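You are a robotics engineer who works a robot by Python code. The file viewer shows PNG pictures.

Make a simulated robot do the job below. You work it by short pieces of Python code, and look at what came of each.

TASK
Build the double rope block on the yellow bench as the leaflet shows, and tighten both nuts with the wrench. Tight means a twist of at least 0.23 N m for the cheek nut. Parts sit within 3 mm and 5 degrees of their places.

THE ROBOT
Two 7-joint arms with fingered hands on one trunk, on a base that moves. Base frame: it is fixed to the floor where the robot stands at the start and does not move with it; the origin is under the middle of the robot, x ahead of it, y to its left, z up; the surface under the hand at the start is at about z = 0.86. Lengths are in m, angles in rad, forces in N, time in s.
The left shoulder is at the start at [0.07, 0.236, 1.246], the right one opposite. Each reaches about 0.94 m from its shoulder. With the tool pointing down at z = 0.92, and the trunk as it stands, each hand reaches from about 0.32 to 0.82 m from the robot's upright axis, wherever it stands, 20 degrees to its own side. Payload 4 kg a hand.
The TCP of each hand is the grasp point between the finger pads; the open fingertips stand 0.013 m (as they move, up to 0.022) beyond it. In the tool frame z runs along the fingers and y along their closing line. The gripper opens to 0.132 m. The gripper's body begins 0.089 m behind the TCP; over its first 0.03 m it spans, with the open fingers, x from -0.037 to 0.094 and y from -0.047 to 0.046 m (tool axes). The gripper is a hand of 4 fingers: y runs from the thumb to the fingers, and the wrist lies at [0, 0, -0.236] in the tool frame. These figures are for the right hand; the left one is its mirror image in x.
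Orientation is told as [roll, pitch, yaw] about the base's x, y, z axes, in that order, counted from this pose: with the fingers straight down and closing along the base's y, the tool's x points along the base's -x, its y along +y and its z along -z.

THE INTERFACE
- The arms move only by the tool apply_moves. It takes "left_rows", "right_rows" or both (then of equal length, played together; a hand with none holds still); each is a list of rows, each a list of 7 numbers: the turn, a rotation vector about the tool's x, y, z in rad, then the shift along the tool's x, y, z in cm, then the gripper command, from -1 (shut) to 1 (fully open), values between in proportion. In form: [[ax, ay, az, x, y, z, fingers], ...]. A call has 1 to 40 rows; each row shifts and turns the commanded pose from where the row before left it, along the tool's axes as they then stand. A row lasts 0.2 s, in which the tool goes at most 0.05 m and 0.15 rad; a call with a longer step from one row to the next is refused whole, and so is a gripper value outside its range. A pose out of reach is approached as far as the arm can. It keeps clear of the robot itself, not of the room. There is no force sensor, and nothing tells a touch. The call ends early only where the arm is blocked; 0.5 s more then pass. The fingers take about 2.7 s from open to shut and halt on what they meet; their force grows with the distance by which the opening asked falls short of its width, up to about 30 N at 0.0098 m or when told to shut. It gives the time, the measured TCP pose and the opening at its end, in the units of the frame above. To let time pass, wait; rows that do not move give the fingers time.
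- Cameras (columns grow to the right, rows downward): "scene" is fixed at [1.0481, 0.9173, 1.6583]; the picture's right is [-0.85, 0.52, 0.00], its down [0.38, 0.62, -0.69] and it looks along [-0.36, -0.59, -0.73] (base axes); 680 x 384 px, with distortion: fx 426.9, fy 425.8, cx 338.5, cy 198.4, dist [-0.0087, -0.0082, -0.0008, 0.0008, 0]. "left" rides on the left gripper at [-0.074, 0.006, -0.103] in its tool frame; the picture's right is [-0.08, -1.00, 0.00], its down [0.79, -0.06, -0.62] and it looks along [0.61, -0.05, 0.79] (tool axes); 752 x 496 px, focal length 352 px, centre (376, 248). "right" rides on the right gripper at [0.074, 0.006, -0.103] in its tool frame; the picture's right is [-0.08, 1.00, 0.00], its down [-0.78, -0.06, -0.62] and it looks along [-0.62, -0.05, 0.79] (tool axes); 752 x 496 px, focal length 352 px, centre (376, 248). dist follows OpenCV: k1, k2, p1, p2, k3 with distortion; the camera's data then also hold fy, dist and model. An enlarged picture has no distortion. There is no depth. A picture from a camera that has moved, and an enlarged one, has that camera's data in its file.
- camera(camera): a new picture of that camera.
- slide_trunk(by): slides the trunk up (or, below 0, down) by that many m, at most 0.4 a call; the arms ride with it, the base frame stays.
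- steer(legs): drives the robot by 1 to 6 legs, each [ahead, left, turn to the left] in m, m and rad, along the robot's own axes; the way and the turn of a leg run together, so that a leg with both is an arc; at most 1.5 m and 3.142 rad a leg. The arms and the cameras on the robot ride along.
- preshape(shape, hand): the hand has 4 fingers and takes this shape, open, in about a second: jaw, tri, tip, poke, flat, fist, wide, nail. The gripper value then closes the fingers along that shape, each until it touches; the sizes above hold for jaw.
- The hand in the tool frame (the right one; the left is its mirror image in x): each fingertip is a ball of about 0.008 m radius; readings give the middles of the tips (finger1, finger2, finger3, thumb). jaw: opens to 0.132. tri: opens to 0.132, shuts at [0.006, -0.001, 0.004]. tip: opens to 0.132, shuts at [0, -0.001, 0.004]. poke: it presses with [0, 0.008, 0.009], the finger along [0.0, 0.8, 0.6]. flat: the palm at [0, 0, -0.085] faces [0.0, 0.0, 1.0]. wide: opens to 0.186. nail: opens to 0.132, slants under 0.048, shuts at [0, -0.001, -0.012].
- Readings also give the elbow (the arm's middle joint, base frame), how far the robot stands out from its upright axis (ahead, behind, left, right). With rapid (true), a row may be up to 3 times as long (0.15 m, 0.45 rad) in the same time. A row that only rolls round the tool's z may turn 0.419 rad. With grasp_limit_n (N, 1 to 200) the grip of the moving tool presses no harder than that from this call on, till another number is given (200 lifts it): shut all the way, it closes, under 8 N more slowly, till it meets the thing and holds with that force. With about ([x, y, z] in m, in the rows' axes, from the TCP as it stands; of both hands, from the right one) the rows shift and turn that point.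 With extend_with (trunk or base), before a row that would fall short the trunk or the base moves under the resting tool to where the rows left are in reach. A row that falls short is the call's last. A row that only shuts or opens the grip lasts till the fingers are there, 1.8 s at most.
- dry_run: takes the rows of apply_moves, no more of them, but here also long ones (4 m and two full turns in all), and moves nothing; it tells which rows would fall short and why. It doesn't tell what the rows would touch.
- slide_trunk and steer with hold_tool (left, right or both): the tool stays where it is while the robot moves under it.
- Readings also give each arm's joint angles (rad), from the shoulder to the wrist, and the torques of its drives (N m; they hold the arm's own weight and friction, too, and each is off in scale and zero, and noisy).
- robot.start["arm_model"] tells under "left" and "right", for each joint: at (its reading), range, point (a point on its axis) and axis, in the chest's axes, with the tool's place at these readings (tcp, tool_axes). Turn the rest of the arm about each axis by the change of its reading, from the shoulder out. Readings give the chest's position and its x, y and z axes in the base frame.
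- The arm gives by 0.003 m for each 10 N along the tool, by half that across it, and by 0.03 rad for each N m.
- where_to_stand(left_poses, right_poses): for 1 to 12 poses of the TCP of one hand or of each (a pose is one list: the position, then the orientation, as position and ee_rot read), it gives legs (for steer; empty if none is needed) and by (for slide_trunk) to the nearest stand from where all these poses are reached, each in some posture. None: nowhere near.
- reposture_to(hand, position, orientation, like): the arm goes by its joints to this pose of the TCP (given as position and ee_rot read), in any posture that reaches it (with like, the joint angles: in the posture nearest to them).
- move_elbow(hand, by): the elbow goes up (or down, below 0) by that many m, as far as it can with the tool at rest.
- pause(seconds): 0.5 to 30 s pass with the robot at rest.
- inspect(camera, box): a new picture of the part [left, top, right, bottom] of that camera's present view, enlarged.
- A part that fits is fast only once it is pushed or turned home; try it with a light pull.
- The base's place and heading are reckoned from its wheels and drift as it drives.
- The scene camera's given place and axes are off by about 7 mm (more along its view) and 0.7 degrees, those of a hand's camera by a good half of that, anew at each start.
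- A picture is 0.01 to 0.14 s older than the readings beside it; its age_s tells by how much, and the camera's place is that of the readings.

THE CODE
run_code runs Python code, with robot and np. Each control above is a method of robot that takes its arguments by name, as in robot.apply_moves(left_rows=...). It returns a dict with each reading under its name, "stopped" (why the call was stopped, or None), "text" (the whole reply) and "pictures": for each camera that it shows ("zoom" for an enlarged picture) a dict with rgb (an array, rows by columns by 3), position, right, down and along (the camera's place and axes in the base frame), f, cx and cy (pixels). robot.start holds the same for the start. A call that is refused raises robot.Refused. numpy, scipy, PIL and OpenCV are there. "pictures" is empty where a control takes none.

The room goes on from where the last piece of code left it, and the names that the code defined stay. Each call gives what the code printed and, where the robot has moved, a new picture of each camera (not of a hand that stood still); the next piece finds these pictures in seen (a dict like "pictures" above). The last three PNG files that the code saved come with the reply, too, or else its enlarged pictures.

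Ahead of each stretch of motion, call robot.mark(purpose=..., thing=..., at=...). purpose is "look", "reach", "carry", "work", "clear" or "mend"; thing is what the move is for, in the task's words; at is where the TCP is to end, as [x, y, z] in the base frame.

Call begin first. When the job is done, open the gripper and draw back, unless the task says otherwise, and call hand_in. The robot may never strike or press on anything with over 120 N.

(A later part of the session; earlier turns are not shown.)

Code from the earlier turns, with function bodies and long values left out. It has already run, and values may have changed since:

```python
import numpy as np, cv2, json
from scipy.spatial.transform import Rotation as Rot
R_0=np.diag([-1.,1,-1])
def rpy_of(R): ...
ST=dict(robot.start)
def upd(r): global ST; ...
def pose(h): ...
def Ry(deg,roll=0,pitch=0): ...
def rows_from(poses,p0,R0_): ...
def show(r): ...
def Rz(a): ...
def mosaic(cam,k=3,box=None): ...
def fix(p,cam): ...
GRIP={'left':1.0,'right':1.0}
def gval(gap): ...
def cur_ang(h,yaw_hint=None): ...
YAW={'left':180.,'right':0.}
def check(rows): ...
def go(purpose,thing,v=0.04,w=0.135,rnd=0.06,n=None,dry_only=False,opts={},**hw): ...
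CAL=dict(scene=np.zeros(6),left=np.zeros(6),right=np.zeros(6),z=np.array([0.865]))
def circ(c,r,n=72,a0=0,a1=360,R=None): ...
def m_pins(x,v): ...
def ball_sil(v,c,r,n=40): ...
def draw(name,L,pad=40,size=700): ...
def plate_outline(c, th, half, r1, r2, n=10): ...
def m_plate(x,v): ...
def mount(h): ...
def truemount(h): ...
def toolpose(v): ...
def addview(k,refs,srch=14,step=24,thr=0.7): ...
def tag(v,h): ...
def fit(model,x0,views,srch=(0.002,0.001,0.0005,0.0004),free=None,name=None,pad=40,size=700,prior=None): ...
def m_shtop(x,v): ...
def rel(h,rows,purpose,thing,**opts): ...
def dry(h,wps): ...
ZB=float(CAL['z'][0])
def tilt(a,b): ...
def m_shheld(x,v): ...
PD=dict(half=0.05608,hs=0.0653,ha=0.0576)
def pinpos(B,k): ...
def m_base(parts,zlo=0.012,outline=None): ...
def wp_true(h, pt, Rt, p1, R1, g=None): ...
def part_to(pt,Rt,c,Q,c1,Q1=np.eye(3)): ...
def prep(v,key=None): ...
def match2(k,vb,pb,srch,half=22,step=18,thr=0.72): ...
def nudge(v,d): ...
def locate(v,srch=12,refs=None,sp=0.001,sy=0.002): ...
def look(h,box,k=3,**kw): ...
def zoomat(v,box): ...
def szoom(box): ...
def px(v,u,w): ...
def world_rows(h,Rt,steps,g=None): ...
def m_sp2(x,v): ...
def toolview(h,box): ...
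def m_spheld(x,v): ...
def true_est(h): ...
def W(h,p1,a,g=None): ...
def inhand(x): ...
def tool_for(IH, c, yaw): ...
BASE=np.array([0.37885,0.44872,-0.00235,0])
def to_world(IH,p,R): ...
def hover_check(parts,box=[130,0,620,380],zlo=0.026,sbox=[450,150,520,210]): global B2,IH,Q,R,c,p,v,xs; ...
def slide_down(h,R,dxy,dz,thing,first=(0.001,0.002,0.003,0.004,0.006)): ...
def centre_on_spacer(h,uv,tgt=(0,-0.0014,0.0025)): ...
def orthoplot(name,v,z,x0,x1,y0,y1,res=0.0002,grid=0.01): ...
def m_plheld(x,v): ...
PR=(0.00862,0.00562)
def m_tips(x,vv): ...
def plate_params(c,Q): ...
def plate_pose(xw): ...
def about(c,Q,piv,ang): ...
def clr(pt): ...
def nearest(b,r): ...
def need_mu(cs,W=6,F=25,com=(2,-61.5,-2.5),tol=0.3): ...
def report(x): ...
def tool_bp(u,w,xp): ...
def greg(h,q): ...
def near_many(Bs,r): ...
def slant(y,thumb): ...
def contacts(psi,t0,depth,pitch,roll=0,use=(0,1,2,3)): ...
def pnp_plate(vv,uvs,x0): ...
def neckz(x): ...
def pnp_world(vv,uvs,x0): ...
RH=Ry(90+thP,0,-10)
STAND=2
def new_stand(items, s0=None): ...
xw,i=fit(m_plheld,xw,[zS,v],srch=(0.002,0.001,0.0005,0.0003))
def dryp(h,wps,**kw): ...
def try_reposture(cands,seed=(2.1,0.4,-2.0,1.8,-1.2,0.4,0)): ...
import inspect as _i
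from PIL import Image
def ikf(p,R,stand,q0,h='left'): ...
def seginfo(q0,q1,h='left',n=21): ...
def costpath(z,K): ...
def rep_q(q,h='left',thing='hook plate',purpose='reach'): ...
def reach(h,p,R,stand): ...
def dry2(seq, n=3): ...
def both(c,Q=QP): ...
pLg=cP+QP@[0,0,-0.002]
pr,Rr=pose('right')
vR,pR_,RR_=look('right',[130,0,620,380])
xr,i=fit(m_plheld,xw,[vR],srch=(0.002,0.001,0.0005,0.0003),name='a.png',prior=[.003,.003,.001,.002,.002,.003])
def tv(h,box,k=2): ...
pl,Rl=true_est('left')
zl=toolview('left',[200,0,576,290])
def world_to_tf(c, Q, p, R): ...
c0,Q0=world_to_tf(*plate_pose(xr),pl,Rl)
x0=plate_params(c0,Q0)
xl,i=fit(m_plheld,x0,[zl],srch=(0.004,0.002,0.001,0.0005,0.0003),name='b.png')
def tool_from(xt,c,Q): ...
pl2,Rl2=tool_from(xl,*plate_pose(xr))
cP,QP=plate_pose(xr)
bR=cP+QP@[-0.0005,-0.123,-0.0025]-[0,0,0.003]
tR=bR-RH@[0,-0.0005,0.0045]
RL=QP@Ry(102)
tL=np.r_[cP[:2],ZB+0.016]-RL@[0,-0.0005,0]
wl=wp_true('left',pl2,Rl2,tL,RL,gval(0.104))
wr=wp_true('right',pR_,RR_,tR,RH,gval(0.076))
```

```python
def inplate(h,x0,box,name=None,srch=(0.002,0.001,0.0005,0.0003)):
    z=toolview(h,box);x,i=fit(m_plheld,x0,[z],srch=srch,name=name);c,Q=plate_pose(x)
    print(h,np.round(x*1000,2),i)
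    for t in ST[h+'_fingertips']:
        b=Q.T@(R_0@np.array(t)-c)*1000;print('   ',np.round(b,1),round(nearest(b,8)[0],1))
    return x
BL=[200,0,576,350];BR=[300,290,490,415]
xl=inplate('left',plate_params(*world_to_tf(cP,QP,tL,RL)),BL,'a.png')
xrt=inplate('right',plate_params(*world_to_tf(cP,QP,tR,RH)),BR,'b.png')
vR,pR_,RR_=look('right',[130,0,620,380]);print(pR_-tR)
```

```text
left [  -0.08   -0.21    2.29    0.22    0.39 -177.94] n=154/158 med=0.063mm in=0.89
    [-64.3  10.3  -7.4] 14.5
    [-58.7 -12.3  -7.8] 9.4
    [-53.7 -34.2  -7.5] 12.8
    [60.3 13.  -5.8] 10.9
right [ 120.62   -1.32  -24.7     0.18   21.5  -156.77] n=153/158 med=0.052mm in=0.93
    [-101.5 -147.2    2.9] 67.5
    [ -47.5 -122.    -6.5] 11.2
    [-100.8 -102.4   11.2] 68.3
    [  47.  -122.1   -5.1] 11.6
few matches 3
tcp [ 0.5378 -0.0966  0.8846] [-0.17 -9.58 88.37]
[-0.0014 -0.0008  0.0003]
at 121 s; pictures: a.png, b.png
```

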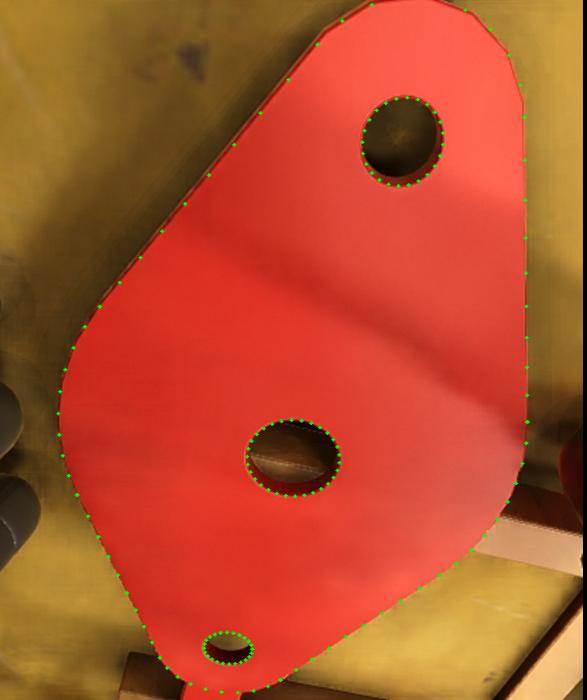

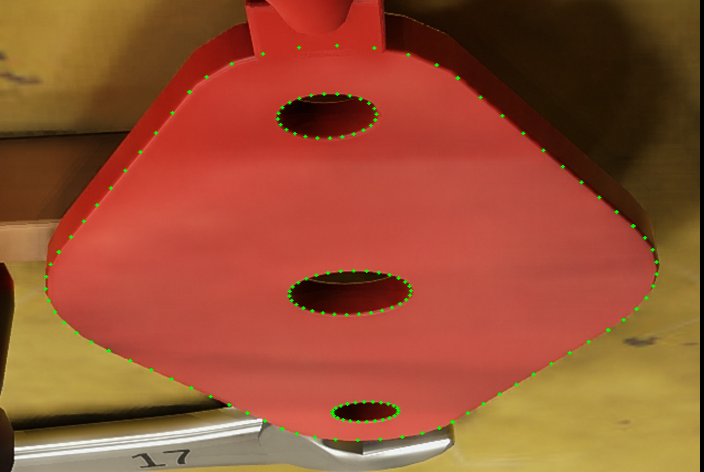

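```python
robot.mark(purpose='reach',thing='hook plate',at=[round(float(a),4) for a in ST['left_position']])
z6=[0,0,0,0,0,0]
r=upd(robot.apply_moves(left_rows=[z6+[-1]],right_rows=[z6+[-1]],grasp_limit_n=10));show(r);GRIP['left']=GRIP['right']=-1
print(ST['left_fingertips'],ST['right_fingertips'])
xl=inplate('left',xl,BL,'a.png');xrt=inplate('right',xrt,BR,'b.png')
```

```text
left [0.5451 0.0295 0.8768] [  0.74   2.41 100.61] gap 0.075 q [1.784, -0.19, -2.122, 1.222, -1.025, 0.398, 0.079] elb [0.4017, 0.275, 1.3002]
right [ 0.541  -0.0936  0.883 ] [-0.17 -9.74 88.58] gap 0.053 q [1.813, 0.77, -2.086, 1.752, -1.058, 0.195, -0.56] elb [0.3392, -0.3241, 1.2938]
t 123.9 stopped None chest [0.0056, 0.1282, 1.2446] base [0.0008, 0.1289, 0.004]
[[-0.0227, 0.0415, 0.0044], [-0.0002, 0.0492, 0.0046], [0.0229, 0.0435, 0.0052], [0.0002, -0.0509, 0.0028]] [[0.0236, 0.0798, 0.0034], [0.0007, 0.0334, 0.0048], [-0.0234, 0.0794, 0.0025], [-0.0003, -0.0381, 0.0036]]
left [  -0.27   -1.54    2.33    0.38    0.38 -179.81] n=155/158 med=0.063mm in=0.93
    [-47.1  12.7  -6.8] -1.8
    [-49.5 -10.9  -7.1] 0.2
    [-38.8 -32.2  -7.8] -1.0
    [48.1 11.2 -4.9] -1.4
right [ 121.03   -2.85  -24.57    0.34   21.54 -158.78] n=151/158 med=0.048mm in=0.94
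    [ -80.2 -147.2  -10.5] 47.5
    [ -34.2 -123.7   -6.8] -1.8
    [ -80.6 -101.4    0.4] 47.7
    [  37.3 -121.8   -5.2] 2.0
at 124 s; pictures: scene, right, left, a.png, b.png
```

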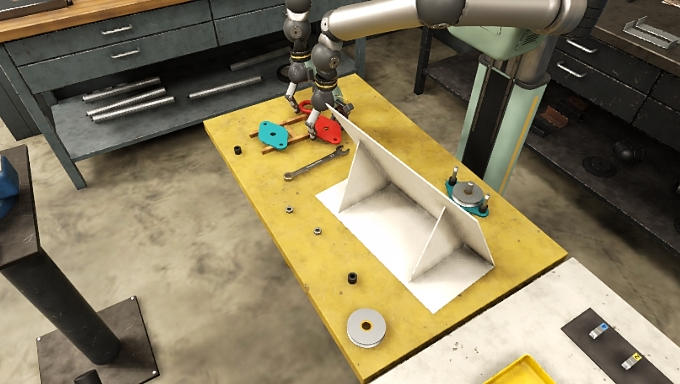

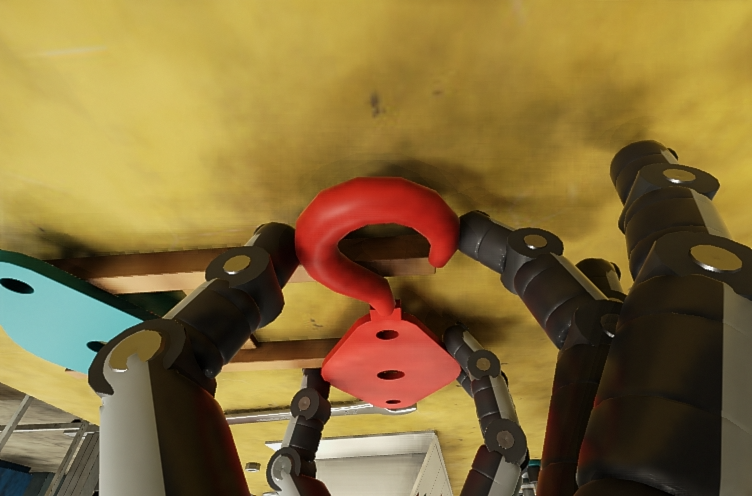

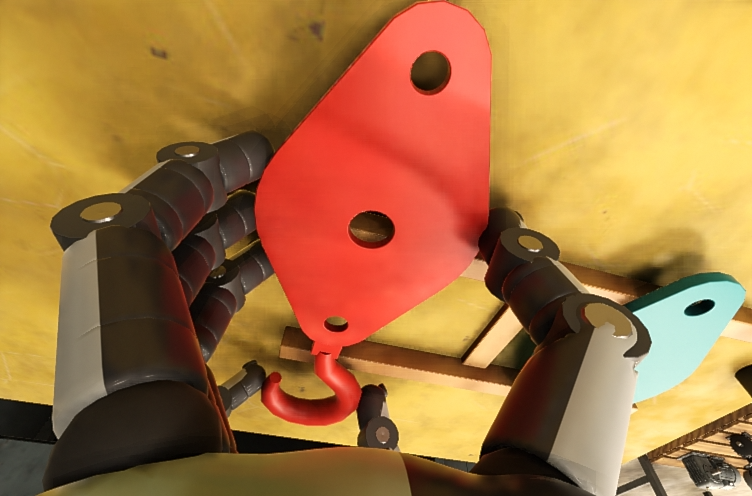

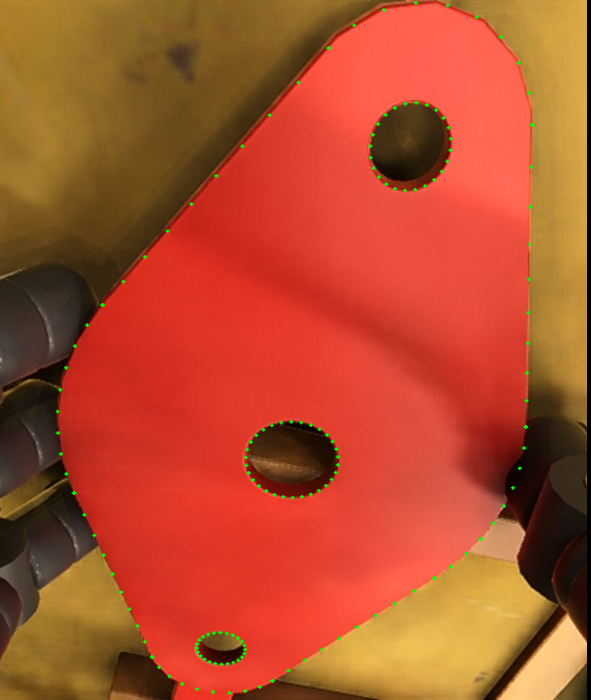

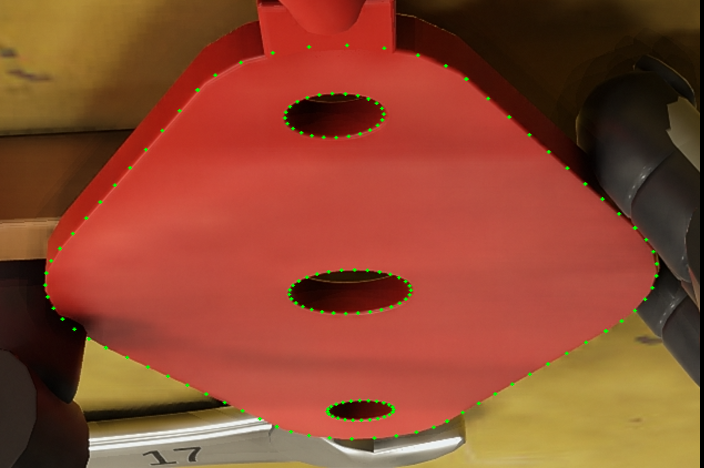

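```python
def plate_world(h,x):  # plate pose in the readings' frame from the in-hand fit
    p,R=pose(h);c,Q=plate_pose(x);return p+R@R_0.T@c,R@R_0.T@Q
def rigid_rows(c0,Q0,poses):
    rows={}
    for h in ['left','right']:
        p,R=pose(h);ps=[]
        for c,Q in poses:
            D=Q@Q0.T;ps.append((c+D@(p-c0),D@R,GRIP[h]))
        rows[h+'_rows']=rows_from(ps,p,R)
    return rows
def slerp(Q0,Q1,t): return Rot.from_rotvec(Rot.from_matrix(Q1@Q0.T).as_rotvec()*t).as_matrix()@Q0
def move2(rows,purpose,at,thing='hook plate'):
    robot.mark(purpose=purpose,thing=thing,at=[round(float(a),4) for a in at]);r=upd(robot.apply_moves(**rows));show(r);return r
c0,Q0=plate_world('left',xl);c0r,Q0r=plate_world('right',xrt);print(c0,c0r,plate_params(c0,Q0)*1000,plate_params(c0r,Q0r)*1000)
Q0=slerp(Q0,Q0r,0.5);th0=plate_params(c0,Q0)[5]*10
Q1=Rz(th0)
poses=[(c0,Q0),(c0,Q0)]+[(c0+[0,0,z],slerp(Q0,Q1,t)) for z,t in [(0.003,0),(0.010,0.3),(0.020,0.7),(0.030,1)]]
r=move2(rigid_rows(c0,Q0,poses),'carry',poses[-1][0])
print(ST['left_fingertips'],ST['right_fingertips'])
xl=inplate('left',xl,BL,'a.png');xrt=inplate('right',xrt,BR,'b.png')
```

```text
[0.5467 0.0296 0.8791] [0.547  0.0297 0.8793] [546.6753  29.6201 879.1146  -4.8061   0.8064  -4.2402] [546.9797  29.7289 879.2688  -4.5425   0.1537  -4.2071]
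left [0.5455 0.03   0.9071] [  0.06  -0.17 100.5 ] gap 0.075 q [1.854, -0.227, -2.128, 1.211, -1.07, 0.464, 0.087] elb [0.3956, 0.2638, 1.3246]
right [ 0.5411 -0.0925  0.9089] [ -0.06 -12.61  88.75] gap 0.053 q [1.847, 0.819, -2.058, 1.773, -1.068, 0.244, -0.579] elb [0.3237, -0.3396, 1.3037]
t 125.7 stopped None chest [0.0065, 0.1294, 1.2448] base [0.0007, 0.1289, 0.004]
[[-0.0227, 0.0415, 0.0044], [-0.0002, 0.0492, 0.0046], [0.0229, 0.0435, 0.0052], [0.0002, -0.0496, 0.0035]] [[0.0236, 0.0778, 0.0025], [0.0007, 0.0334, 0.0048], [-0.0219, 0.0777, 0.0037], [-0.0003, -0.0381, 0.0036]]
left [  -0.35   -1.49    1.99    1.43    1.03 -179.55] n=154/158 med=0.064mm in=0.88
    [-47.   13.   -6.8] -1.8
    [-49.5 -10.7  -7.3] 0.1
    [-38.7 -31.9  -8.1] -1.0
    [46.9 10.9 -4.8] -2.6
right [ 120.75   -2.96  -26.24    0.86   23.01 -158.93] n=151/158 med=0.042mm in=0.93
    [ -78.1 -147.4  -10.5] 45.6
    [ -34.1 -123.8   -7.1] -1.7
    [ -78.9 -102.8   -1.3] 45.7
    [  37.3 -121.8   -5.1] 2.0
at 126 s; pictures: scene, right, left, a.png, b.png
```

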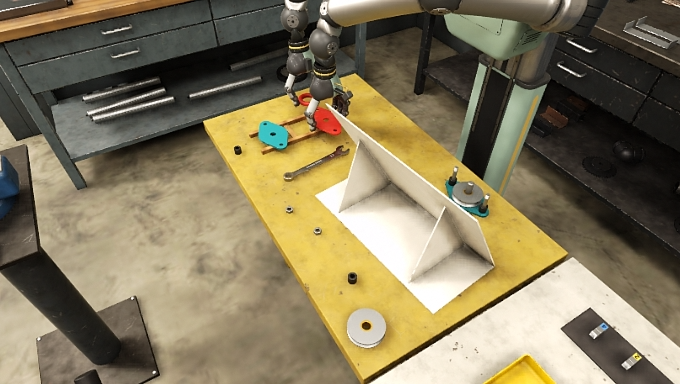

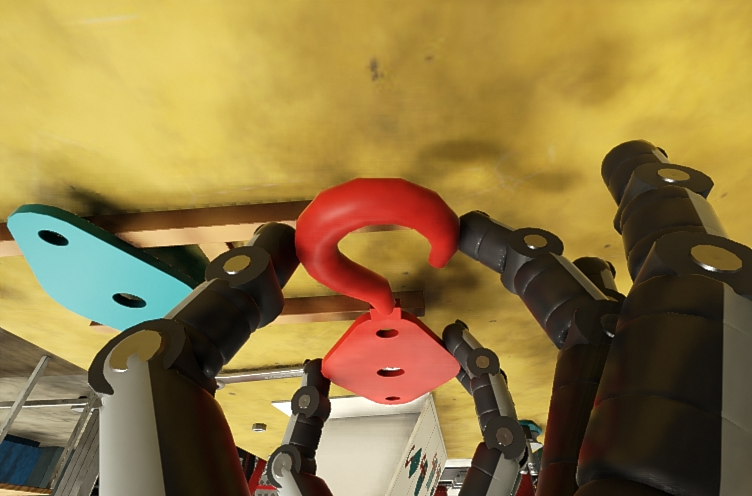

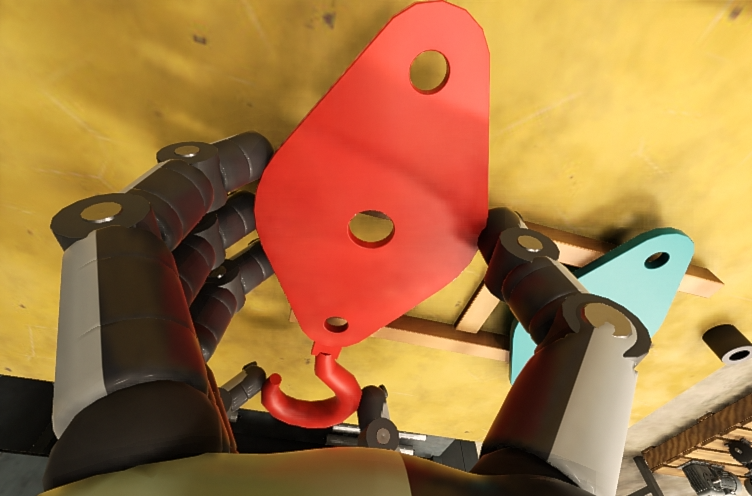

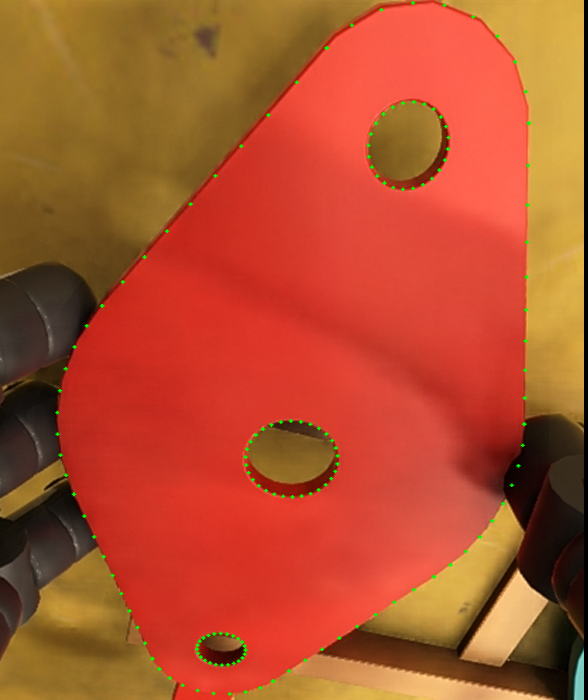

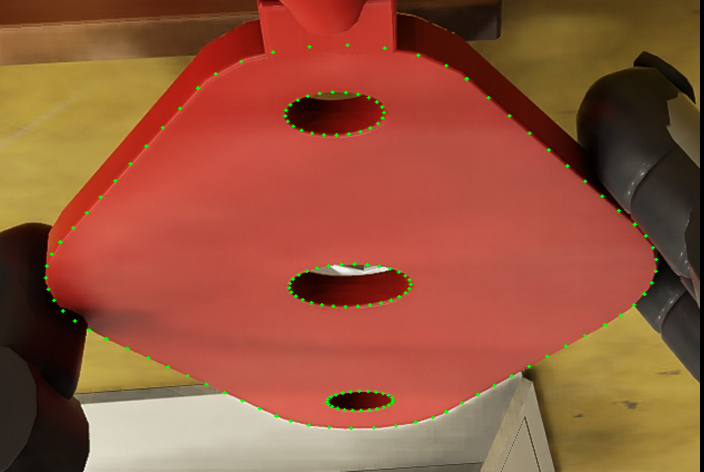

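```python
from scipy.interpolate import CubicSpline
def smooth_path(P,v=0.025,ramp=3):
    P=np.array(P,float);d=np.r_[0,np.cumsum(np.sqrt(np.linalg.norm(np.diff(P,axis=0),axis=1)))];cs=CubicSpline(d,P,bc_type='natural')
    X=cs(np.linspace(0,d[-1],400));s=np.r_[0,np.cumsum(np.linalg.norm(np.diff(X,axis=0),axis=1))]
    n=int(np.ceil(s[-1]/v))+ramp;w=np.minimum(1,np.minimum(np.arange(1,n+1),np.arange(n,0,-1))/(ramp+1));u=np.cumsum(w)/w.sum()
    return np.array([np.interp(u*s[-1],s,X[:,k]) for k in range(3)]).T,u
def to_read(p):
    s=CAL['s',STAND];c=np.array([0.4,0.4,0]);return Rz(-s[2])@(np.array(p)-c-[s[0],s[1],0])+c
c0,Q0=plate_world('left',xl);c0r,Q0r=plate_world('right',xrt);Q0=slerp(Q0,Q0r,0.5);print(c0,c0r,plate_params(c0,Q0)*1000)
cH=to_read([0.37885,0.4484,ZB+0.080]);Q1=Rz(-0.0235-CAL['s',STAND][2])
X,u=smooth_path([c0,[0.49,0.075,0.945],[0.405,0.21,0.957],[0.380,0.38,0.956],cH],v=0.026)
print(len(X),X.round(3).tolist())
rows=rigid_rows(c0,Q0,[(x,slerp(Q0,Q1,t)) for x,t in zip(X,u)]);d=check(rows);print(d)
if 'every row' in d:
    r=move2(rows,'carry',cH);print(ST['left_fingertips'],ST['right_fingertips'])
    xl=inplate('left',xl,BL,'a.png');xrt=inplate('right',xrt,BR,'b.png')
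```

```text
[0.547  0.0299 0.9091] [0.5468 0.031  0.9096] [547.0341  29.9176 909.0903  -0.9953   1.0693  -4.0491]
22 [[0.543, 0.033, 0.913], [0.534, 0.039, 0.919], [0.52, 0.049, 0.929], [0.502, 0.064, 0.94], [0.484, 0.081, 0.947], [0.468, 0.1, 0.951], [0.452, 0.12, 0.954], [0.438, 0.142, 0.955], [0.425, 0.164, 0.956], [0.414, 0.187, 0.957], [0.405, 0.211, 0.957], [0.397, 0.235, 0.958], [0.392, 0.26, 0.958], [0.387, 0.286, 0.958], [0.384, 0.311, 0.959], [0.382, 0.337, 0.958], [0.381, 0.363, 0.957], [0.38, 0.388, 0.955], [0.379, 0.413, 0.951], [0.378, 0.432, 0.947], [0.378, 0.445, 0.943], [0.378, 0.451, 0.941]]
every row is in reach
left [0.3745 0.4489 0.9383] [ -0.69  -0.52 101.87] gap 0.0743 q [2.217, 1.122, -2.313, 2.358, -1.288, 0.068, -0.222] elb [0.2166, 0.6714, 1.3349]
right [0.3745 0.3279 0.9395] [ -0.63 -13.29  90.41] gap 0.0529 q [1.803, -0.152, -1.782, 1.735, -1.072, 0.096, 0.349] elb [0.405, -0.0218, 1.317]
t 131.1 stopped None chest [0.0045, 0.1335, 1.2459] base [0.0007, 0.1289, 0.004]
[[-0.0227, 0.0415, 0.0044], [-0.0002, 0.0492, 0.0046], [0.0229, 0.0435, 0.0052], [0.0, -0.0504, 0.0044]] [[0.0236, 0.0778, 0.0025], [0.0007, 0.0334, 0.0048], [-0.0219, 0.0777, 0.0037], [-0.0003, -0.0381, 0.0036]]
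left [  -0.1    -1.56    2.26    2.39    0.85 -179.42] n=148/158 med=0.064mm in=0.88
    [-46.9  12.8  -7.5] -1.7
    [-49.4 -10.9  -8.1] 0.4
    [-38.7 -32.1  -8.7] -0.6
    [47.7 11.  -5.5] -1.8
right [ 120.43   -3.12  -26.73    1.67   23.59 -159.12] n=151/158 med=0.043mm in=0.96
    [ -78.  -147.2  -11.4] 45.6
    [ -34.1 -123.6   -7.6] -1.5
    [ -78.9 -102.7   -2. ] 45.8
    [  37.3 -121.5   -5. ] 2.0
at 131 s; pictures: scene, right, left, a.png, b.png
```

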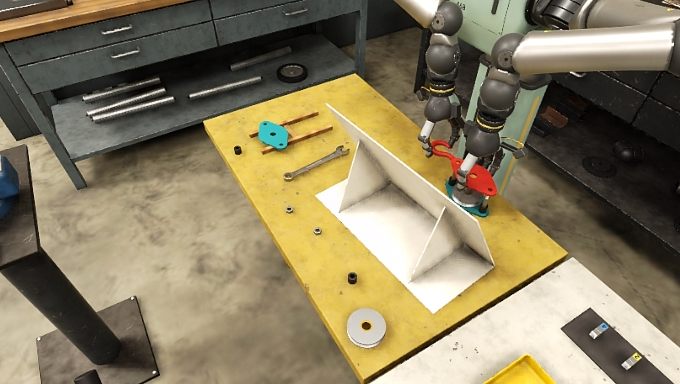

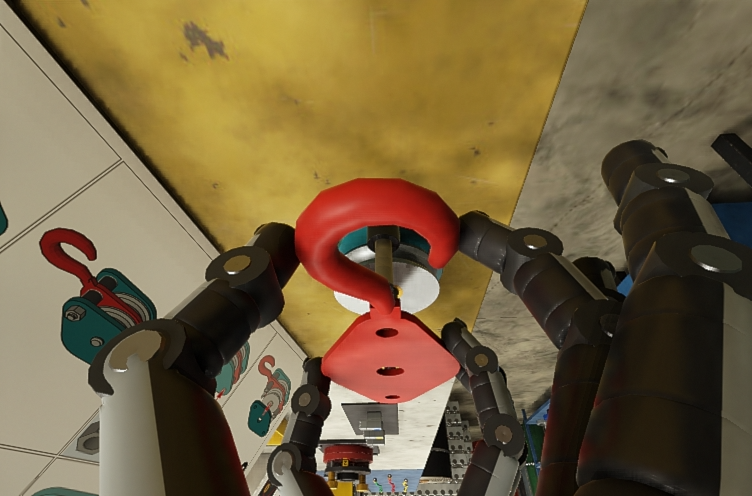

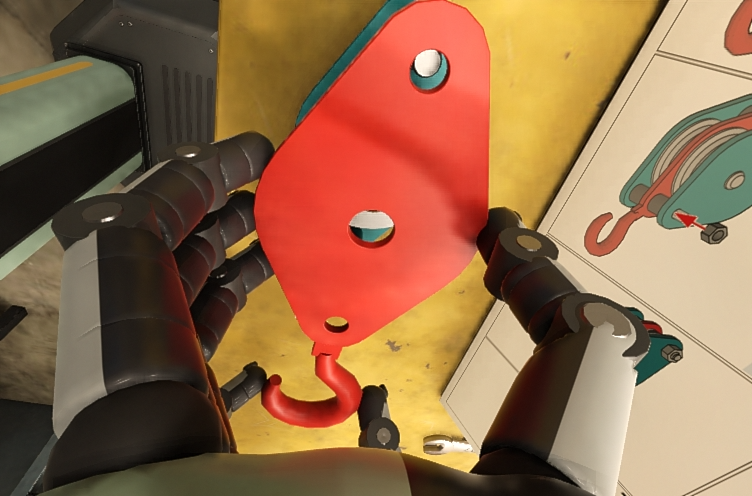

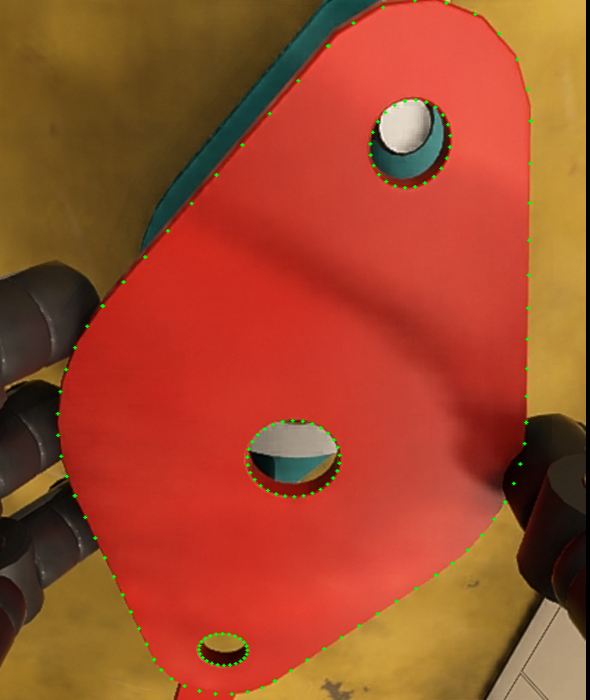

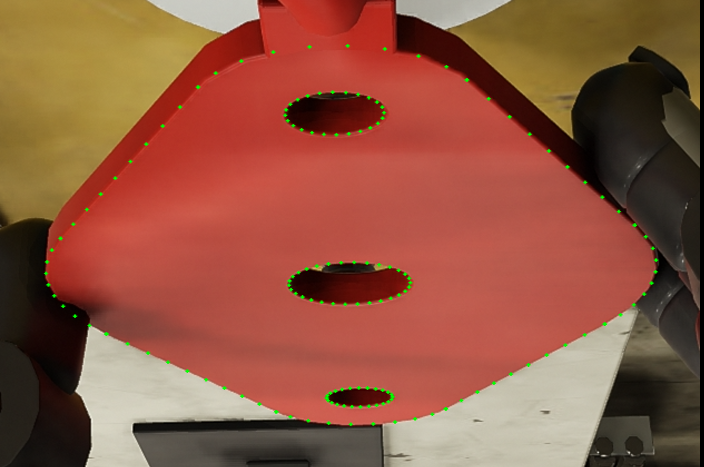

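```python
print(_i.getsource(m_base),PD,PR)
vR,pR_,RR_=look('right',[130,0,620,380])
c,Q=plate_pose(xrt);cw,Qw=pR_+RR_@R_0.T@c,RR_@R_0.T@Q;xpw=plate_params(cw,Qw);print('plate (right cam)',xpw*1000)
vL,pL_,RL_=look('left',[200,0,650,450])
c,Q=plate_pose(xl);xpl=plate_params(pL_+RL_@R_0.T@c,RL_@R_0.T@Q);print('plate (left cam)',xpl*1000)
zl=zoomat(vL,[400,40,460,100]) if False else None
zt=toolview('left',[368,28,493,111]);save_=Image.fromarray(zt['rgb']).save('c.png')
zS=szoom([415,130,525,222]);xps,i=fit(m_plheld,xpw,[zS],free=[0,1,5],srch=(0.001,0.0005),name='a.png',pad=60);print('scene',xps*1000,i)
draw('b.png',[(vR,m_base(['sheave','sp'],zlo=0.026)(BASE,vR)[0])],60,700) if False else None
```

```text
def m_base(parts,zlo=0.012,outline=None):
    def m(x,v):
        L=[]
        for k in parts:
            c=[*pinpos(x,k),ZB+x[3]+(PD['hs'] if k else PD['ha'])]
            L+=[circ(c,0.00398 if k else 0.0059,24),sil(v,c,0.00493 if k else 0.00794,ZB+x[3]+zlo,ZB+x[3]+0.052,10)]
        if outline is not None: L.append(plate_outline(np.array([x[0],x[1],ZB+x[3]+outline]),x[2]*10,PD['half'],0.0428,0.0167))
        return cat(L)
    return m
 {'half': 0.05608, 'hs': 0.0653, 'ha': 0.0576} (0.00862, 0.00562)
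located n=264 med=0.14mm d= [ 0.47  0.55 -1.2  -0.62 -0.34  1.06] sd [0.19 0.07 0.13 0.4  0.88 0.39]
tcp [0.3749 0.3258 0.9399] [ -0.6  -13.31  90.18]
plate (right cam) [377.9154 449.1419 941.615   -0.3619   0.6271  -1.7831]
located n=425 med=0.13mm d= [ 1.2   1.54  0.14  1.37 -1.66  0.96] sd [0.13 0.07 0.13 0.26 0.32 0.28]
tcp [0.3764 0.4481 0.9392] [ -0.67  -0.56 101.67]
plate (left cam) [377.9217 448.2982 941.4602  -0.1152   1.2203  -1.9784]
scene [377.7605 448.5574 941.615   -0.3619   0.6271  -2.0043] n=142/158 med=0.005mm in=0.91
at 131 s; pictures: c.png, a.png
```

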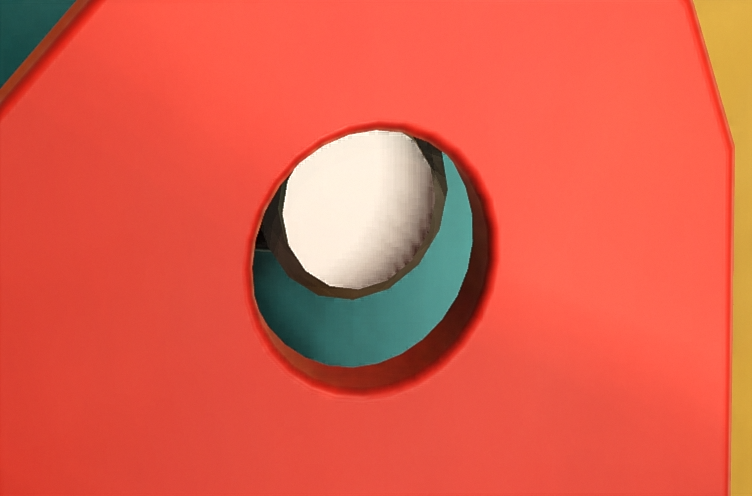

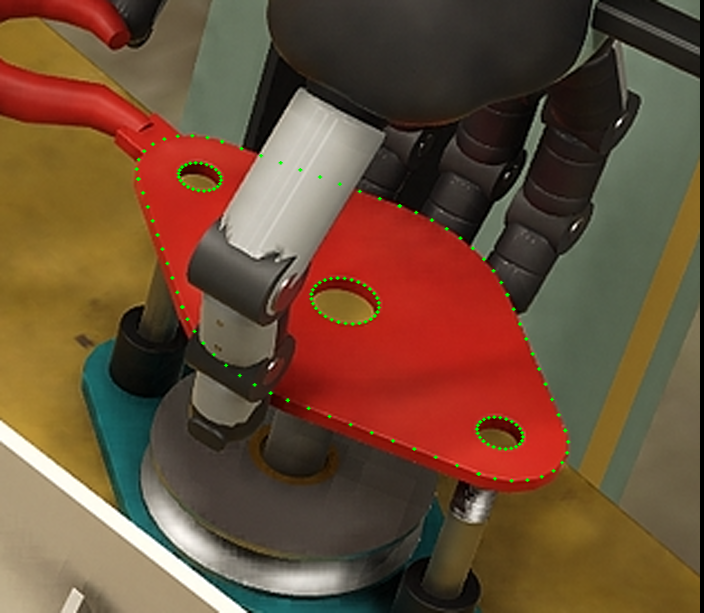

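```python
def stud_in_plate(x,zt,xpl,k=1):
    # stud top in the plate's frame, from a tool-frame view
    c,Q=plate_pose(x);cw,Qw=plate_pose(xpl);s0=Qw.T@(np.r_[pinpos(BASE,k),ZB+PD['hs']]-cw)
    def m(y,v):
        P,T=circ(y[:3],0.00398,36);return P@Q.T+c,T@Q.T
    y,i=fit(m,s0,[zt],free=[0,1],srch=(0.0006,0.0003,0.00015),name='c.png',pad=120);print('expected',s0*1000,'seen',y*1000,i);return y
y=stud_in_plate(xl,zt,xpl)
B2,i=fit(m_base([1],zlo=0.026),BASE,[zS],free=[0,1],srch=(0.0007,0.0004),name='a.png');print(B2*1000,i)
B3,i=fit(m_base([-1,0,1],zlo=0.026,outline=0.006),BASE,[zS],free=[0,1,2],srch=(0.0007,0.0004),name='b.png');print(B3*1000,i)
```

```text
expected [  1.3065  56.5401 -14.5896] seen [  1.4362  56.2976 -14.5896] n=20/36 med=0.045mm in=1.00
[380.158  449.4589  -2.35     0.    ] n=35/44 med=0.088mm in=0.74
[379.2341 448.9789  -2.4107   0.    ] n=128/212 med=0.203mm in=0.48
at 131 s; pictures: c.png, a.png, b.png
```

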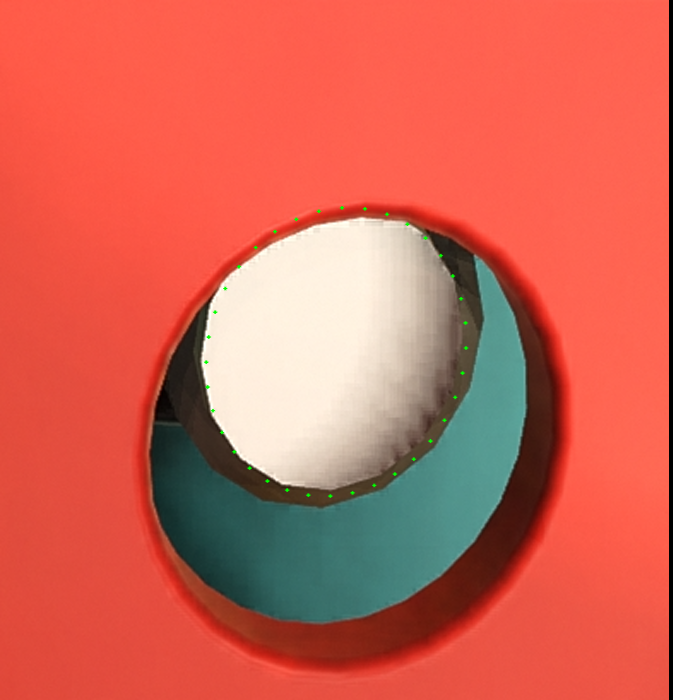

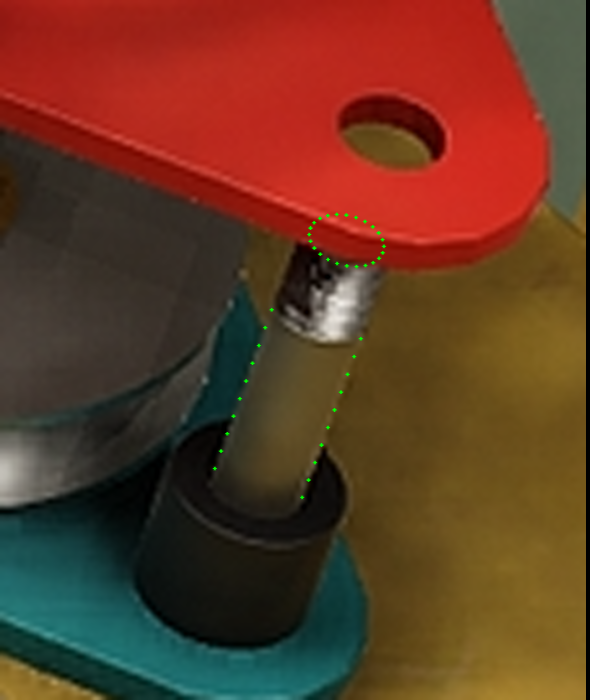

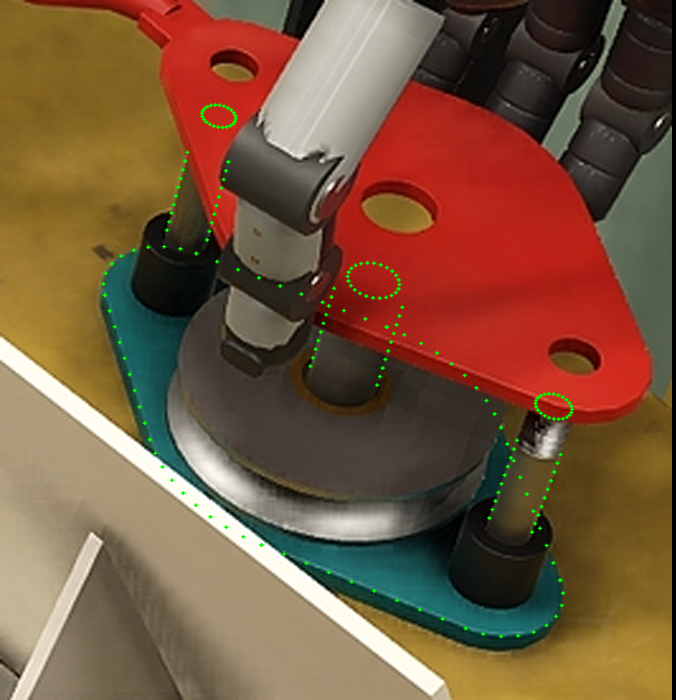

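```python
def rigid_delta(steps):
    # steps: list of (dxyz, rotvec) cumulative, about the plate's centre
    c0,Q0=plate_world('left',xl)
    return rigid_rows(c0,Q0,[(c0+np.array(d),Rot.from_rotvec(w).as_matrix()@Q0) for d,w in steps]),c0+np.array(steps[-1][0])
w=np.array([0.002,-0.009,-0.004]);d=np.array([0.0011,0.0,-0.0075])
rows,at=rigid_delta([(d*[0.7,0.7,0.5],w*0.7),(d,w)])
r=move2(rows,'carry',at)
def plate_check(stud=True):
    global xl,xrt,xpl,xpw,xps,zS,zt
    xl=inplate('left',xl,BL)
    vL,pL_,RL_=look('left',[200,0,650,450])
    c,Q=plate_pose(xl);xpl=plate_params(pL_+RL_@R_0.T@c,RL_@R_0.T@Q);print('plate (left cam)',xpl*1000)
    zt=toolview('left',[368,28,493,111])
    zS=szoom([415,130,525,222]);xps,i=fit(m_plheld,xpl,[zS],free=[0,1,5],srch=(0.001,0.0005),name='a.png',pad=60);print('scene',xps*1000,i)
    if stud: return stud_in_plate(xl,zt,xpl)
y=plate_check()
```

```text
left [0.3775 0.4499 0.9316] [ -1.26  -0.46 101.81] gap 0.0743 q [2.197, 1.124, -2.318, 2.356, -1.274, 0.037, -0.227] elb [0.2177, 0.6693, 1.3287]
right [0.3748 0.3274 0.9335] [ -1.09 -13.46  90.01] gap 0.0529 q [1.791, -0.157, -1.792, 1.735, -1.066, 0.072, 0.356] elb [0.403, -0.0165, 1.3112]
t 132.0 stopped None chest [0.0045, 0.134, 1.2459] base [0.0008, 0.1289, 0.004]
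left [  -0.12   -1.49    2.31    2.59    0.79 -179.85] n=149/158 med=0.062mm in=0.87
    [-46.9  12.6  -7.6] -1.7
    [-49.3 -11.   -8.2] 0.3
    [-38.5 -32.2  -8.9] -0.6
    [47.8 11.2 -5.4] -1.7
located n=374 med=0.13mm d= [ 0.44  0.61  0.26  0.7  -0.47  1.73] sd [0.14 0.07 0.13 0.28 0.34 0.31]
tcp [0.3779 0.4487 0.9322] [ -1.24  -0.53 101.55]
plate (left cam) [379.3597 448.8105 934.5799   0.0413   0.4426  -2.6225]
scene [379.4474 448.6618 934.5799   0.0413   0.4426  -2.69  ] n=139/158 med=0.004mm in=0.90
expected [-0.6253 55.9737 -7.8223] seen [-0.6859 55.8691 -7.8223] n=34/36 med=0.025mm in=1.00
at 132 s; pictures: scene, right, left, a.png, c.png
```

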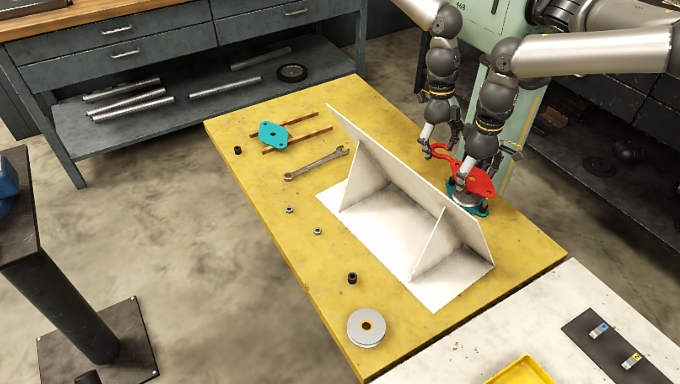

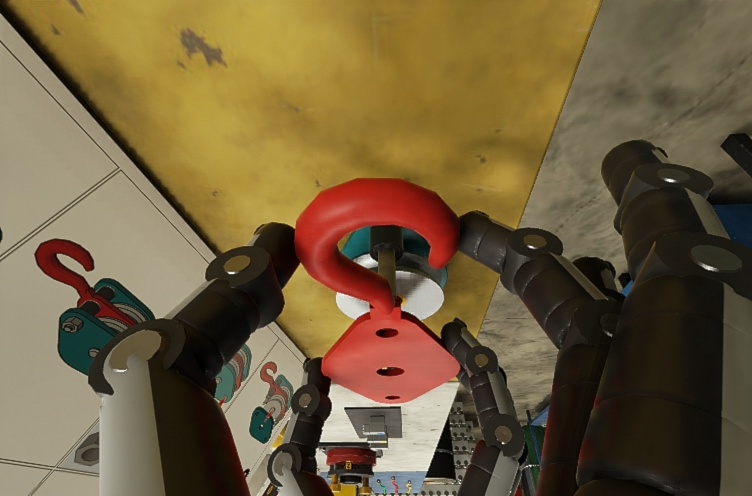

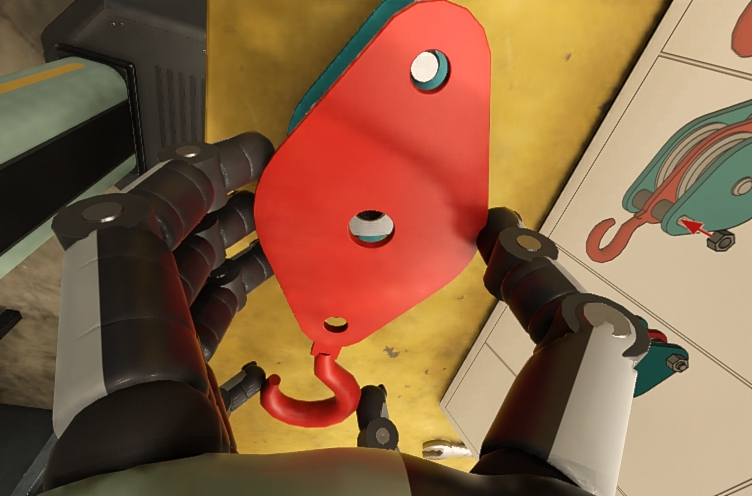

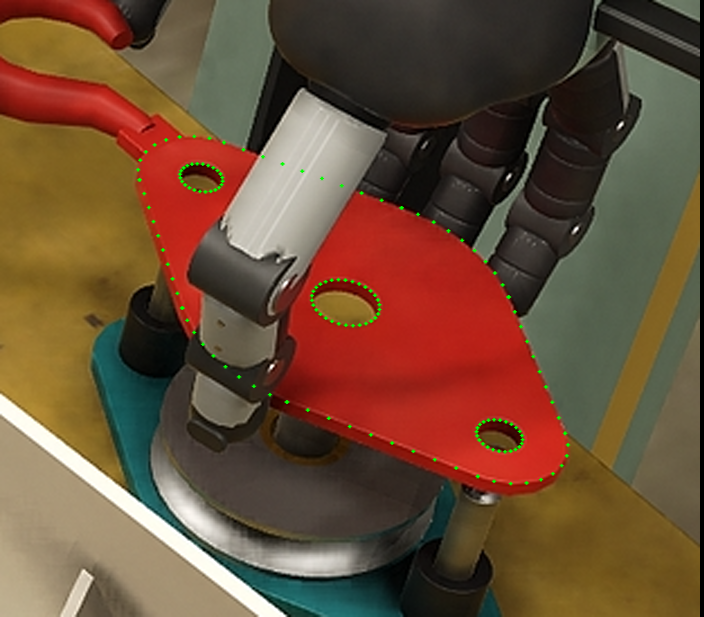

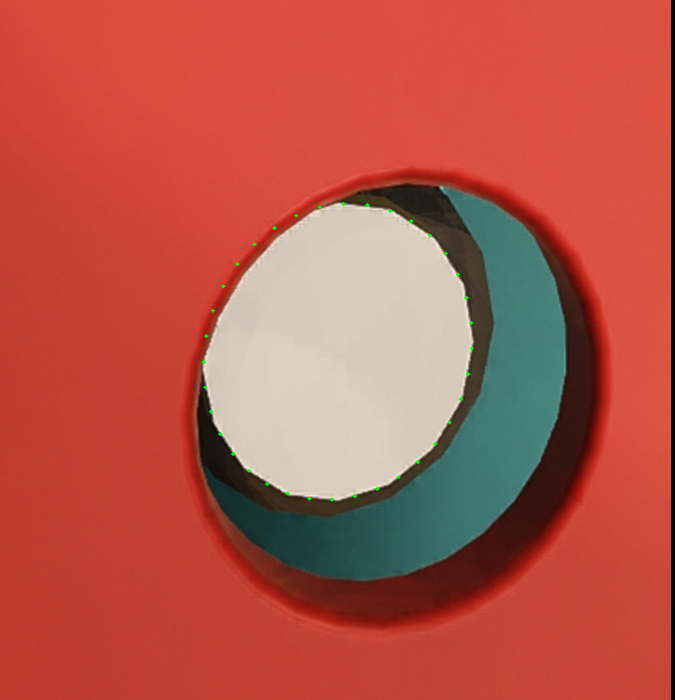

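```python
w=np.array([0,-0.002,0.0025]);d=np.array([-0.0005,-0.0002,0])
rows,at=rigid_delta([(d+[0,0,-z],w) for z in (0.001,0.0025,0.0045,0.007,0.010,0.013)])
r=move2(rows,'carry',at)
y=plate_check(False);Image.fromarray(zt['rgb']).save('c.png')
```

```text
left [0.3756 0.4501 0.919 ] [ -1.38  -0.4  101.76] gap 0.0744 q [2.171, 1.114, -2.346, 2.351, -1.239, -0.003, -0.229] elb [0.2209, 0.6677, 1.3282]
right [0.3728 0.3272 0.9189] [ -1.43 -13.24  90.13] gap 0.0528 q [1.782, -0.171, -1.831, 1.73, -1.037, 0.056, 0.356] elb [0.405, -0.0124, 1.3106]
t 133.7 stopped None chest [0.0053, 0.1328, 1.2472] base [0.0008, 0.1289, 0.004]
left [  -0.13   -1.64    2.63    2.6    -0.4  -179.79] n=147/158 med=0.058mm in=0.82
    [-46.7  13.3  -9.2] -0.8
    [-47.4 -11.1  -9.1] -0.8
    [-37.8 -32.  -10.9] 0.1
    [47.6 11.1 -5.8] -1.8
located n=355 med=0.11mm d= [-0.52  0.18 -0.62  1.07  0.45  2.08] sd [0.14 0.07 0.14 0.33 0.37 0.34]
tcp [0.3765 0.4481 0.9199] [ -1.38  -0.53 101.59]
plate (left cam) [378.1153 448.266  922.546    1.2516   0.4503  -2.4853]
scene [377.9046 448.1645 922.546    1.2516   0.4503  -2.7344] n=140/158 med=0.139mm in=0.68
at 134 s; pictures: scene, right, left, a.png, c.png
```

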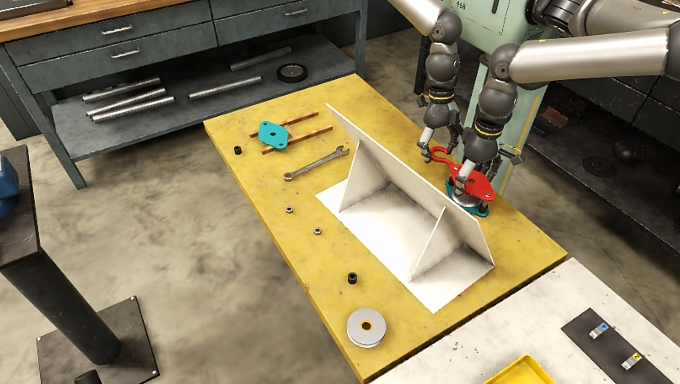

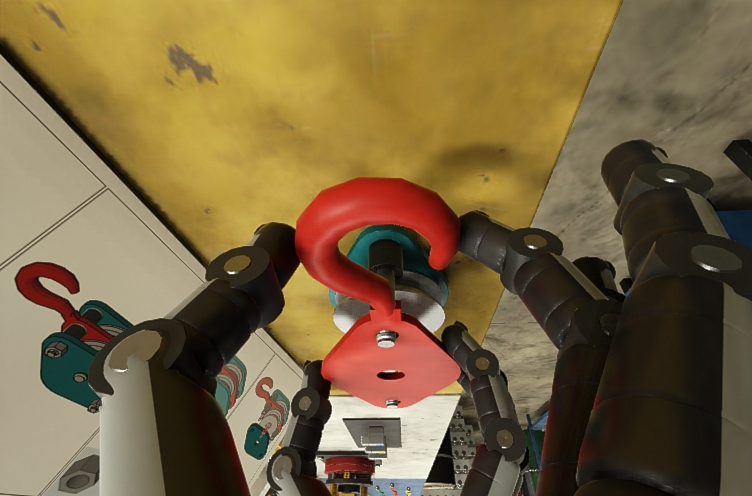

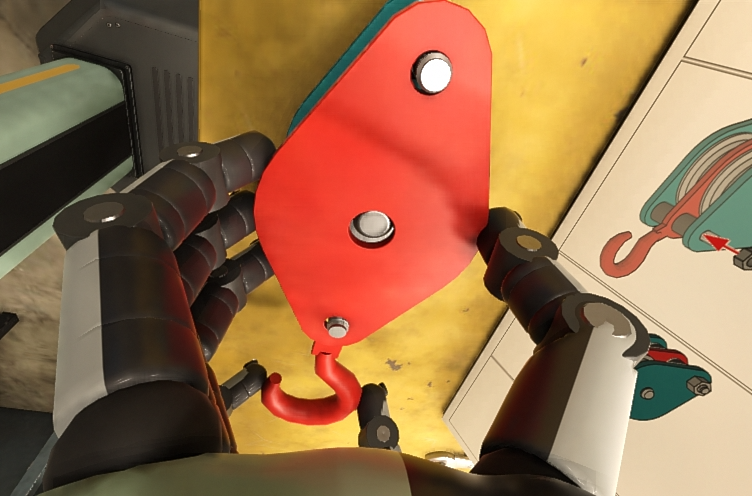

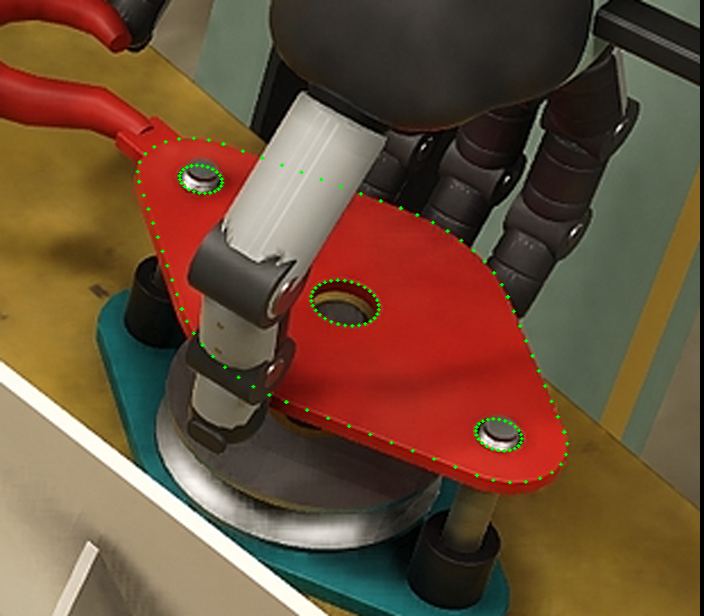

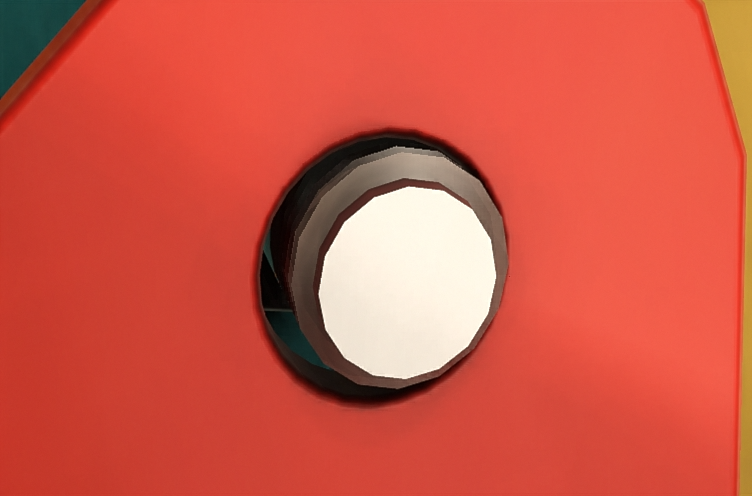

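```python
w=np.array([-0.010,-0.002,0.001]);d=np.array([0.0007,0.0002,0])
rows,at=rigid_delta([(d*f+[0,0,-z],w*f) for z,f in ((0.002,0.7),(0.006,1),(0.012,1),(0.019,1.1),(0.025,1.2),(0.029,1.3),(0.0315,1.3))])
r=move2(rows,'carry',at)
y=plate_check(False)
```

```text
left [0.3774 0.4504 0.8878] [ -1.2    0.23 101.93] gap 0.0743 q [1.993, 1.147, -2.25, 2.311, -1.232, -0.091, -0.276] elb [0.2267, 0.6771, 1.2944]
right [0.3756 0.3267 0.8898] [ -1.66 -12.72  90.47] gap 0.0524 q [1.735, -0.19, -1.881, 1.698, -1.009, 0.016, 0.328] elb [0.4043, -0.0066, 1.2931]
t 135.6 stopped None chest [0.0039, 0.1338, 1.2466] base [0.0007, 0.1289, 0.004]
left [  -0.16   -1.47    2.55    3.27    0.62 -179.22] n=127/158 med=0.074mm in=0.75
    [-47.4  12.8  -8.9] -0.6
    [-47.3 -10.6  -9.3] -0.8
    [-37.6 -31.4  -9.8] -1.0
    [47.9 11.  -5.3] -1.7
located n=227 med=0.19mm d= [ 0.27  0.36 -0.41  2.08  0.7   1.32] sd [0.22 0.12 0.25 0.67 0.52 0.66]
tcp [0.3776 0.4483 0.8881] [ -1.32   0.2  101.61]
plate (left cam) [379.0125 448.4352 890.6949  -1.1429   0.756   -1.891 ]
scene [378.5889 448.2291 890.6949  -1.1429   0.756   -1.2763] n=128/158 med=0.156mm in=0.65
at 136 s; pictures: scene, right, left, a.png
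```

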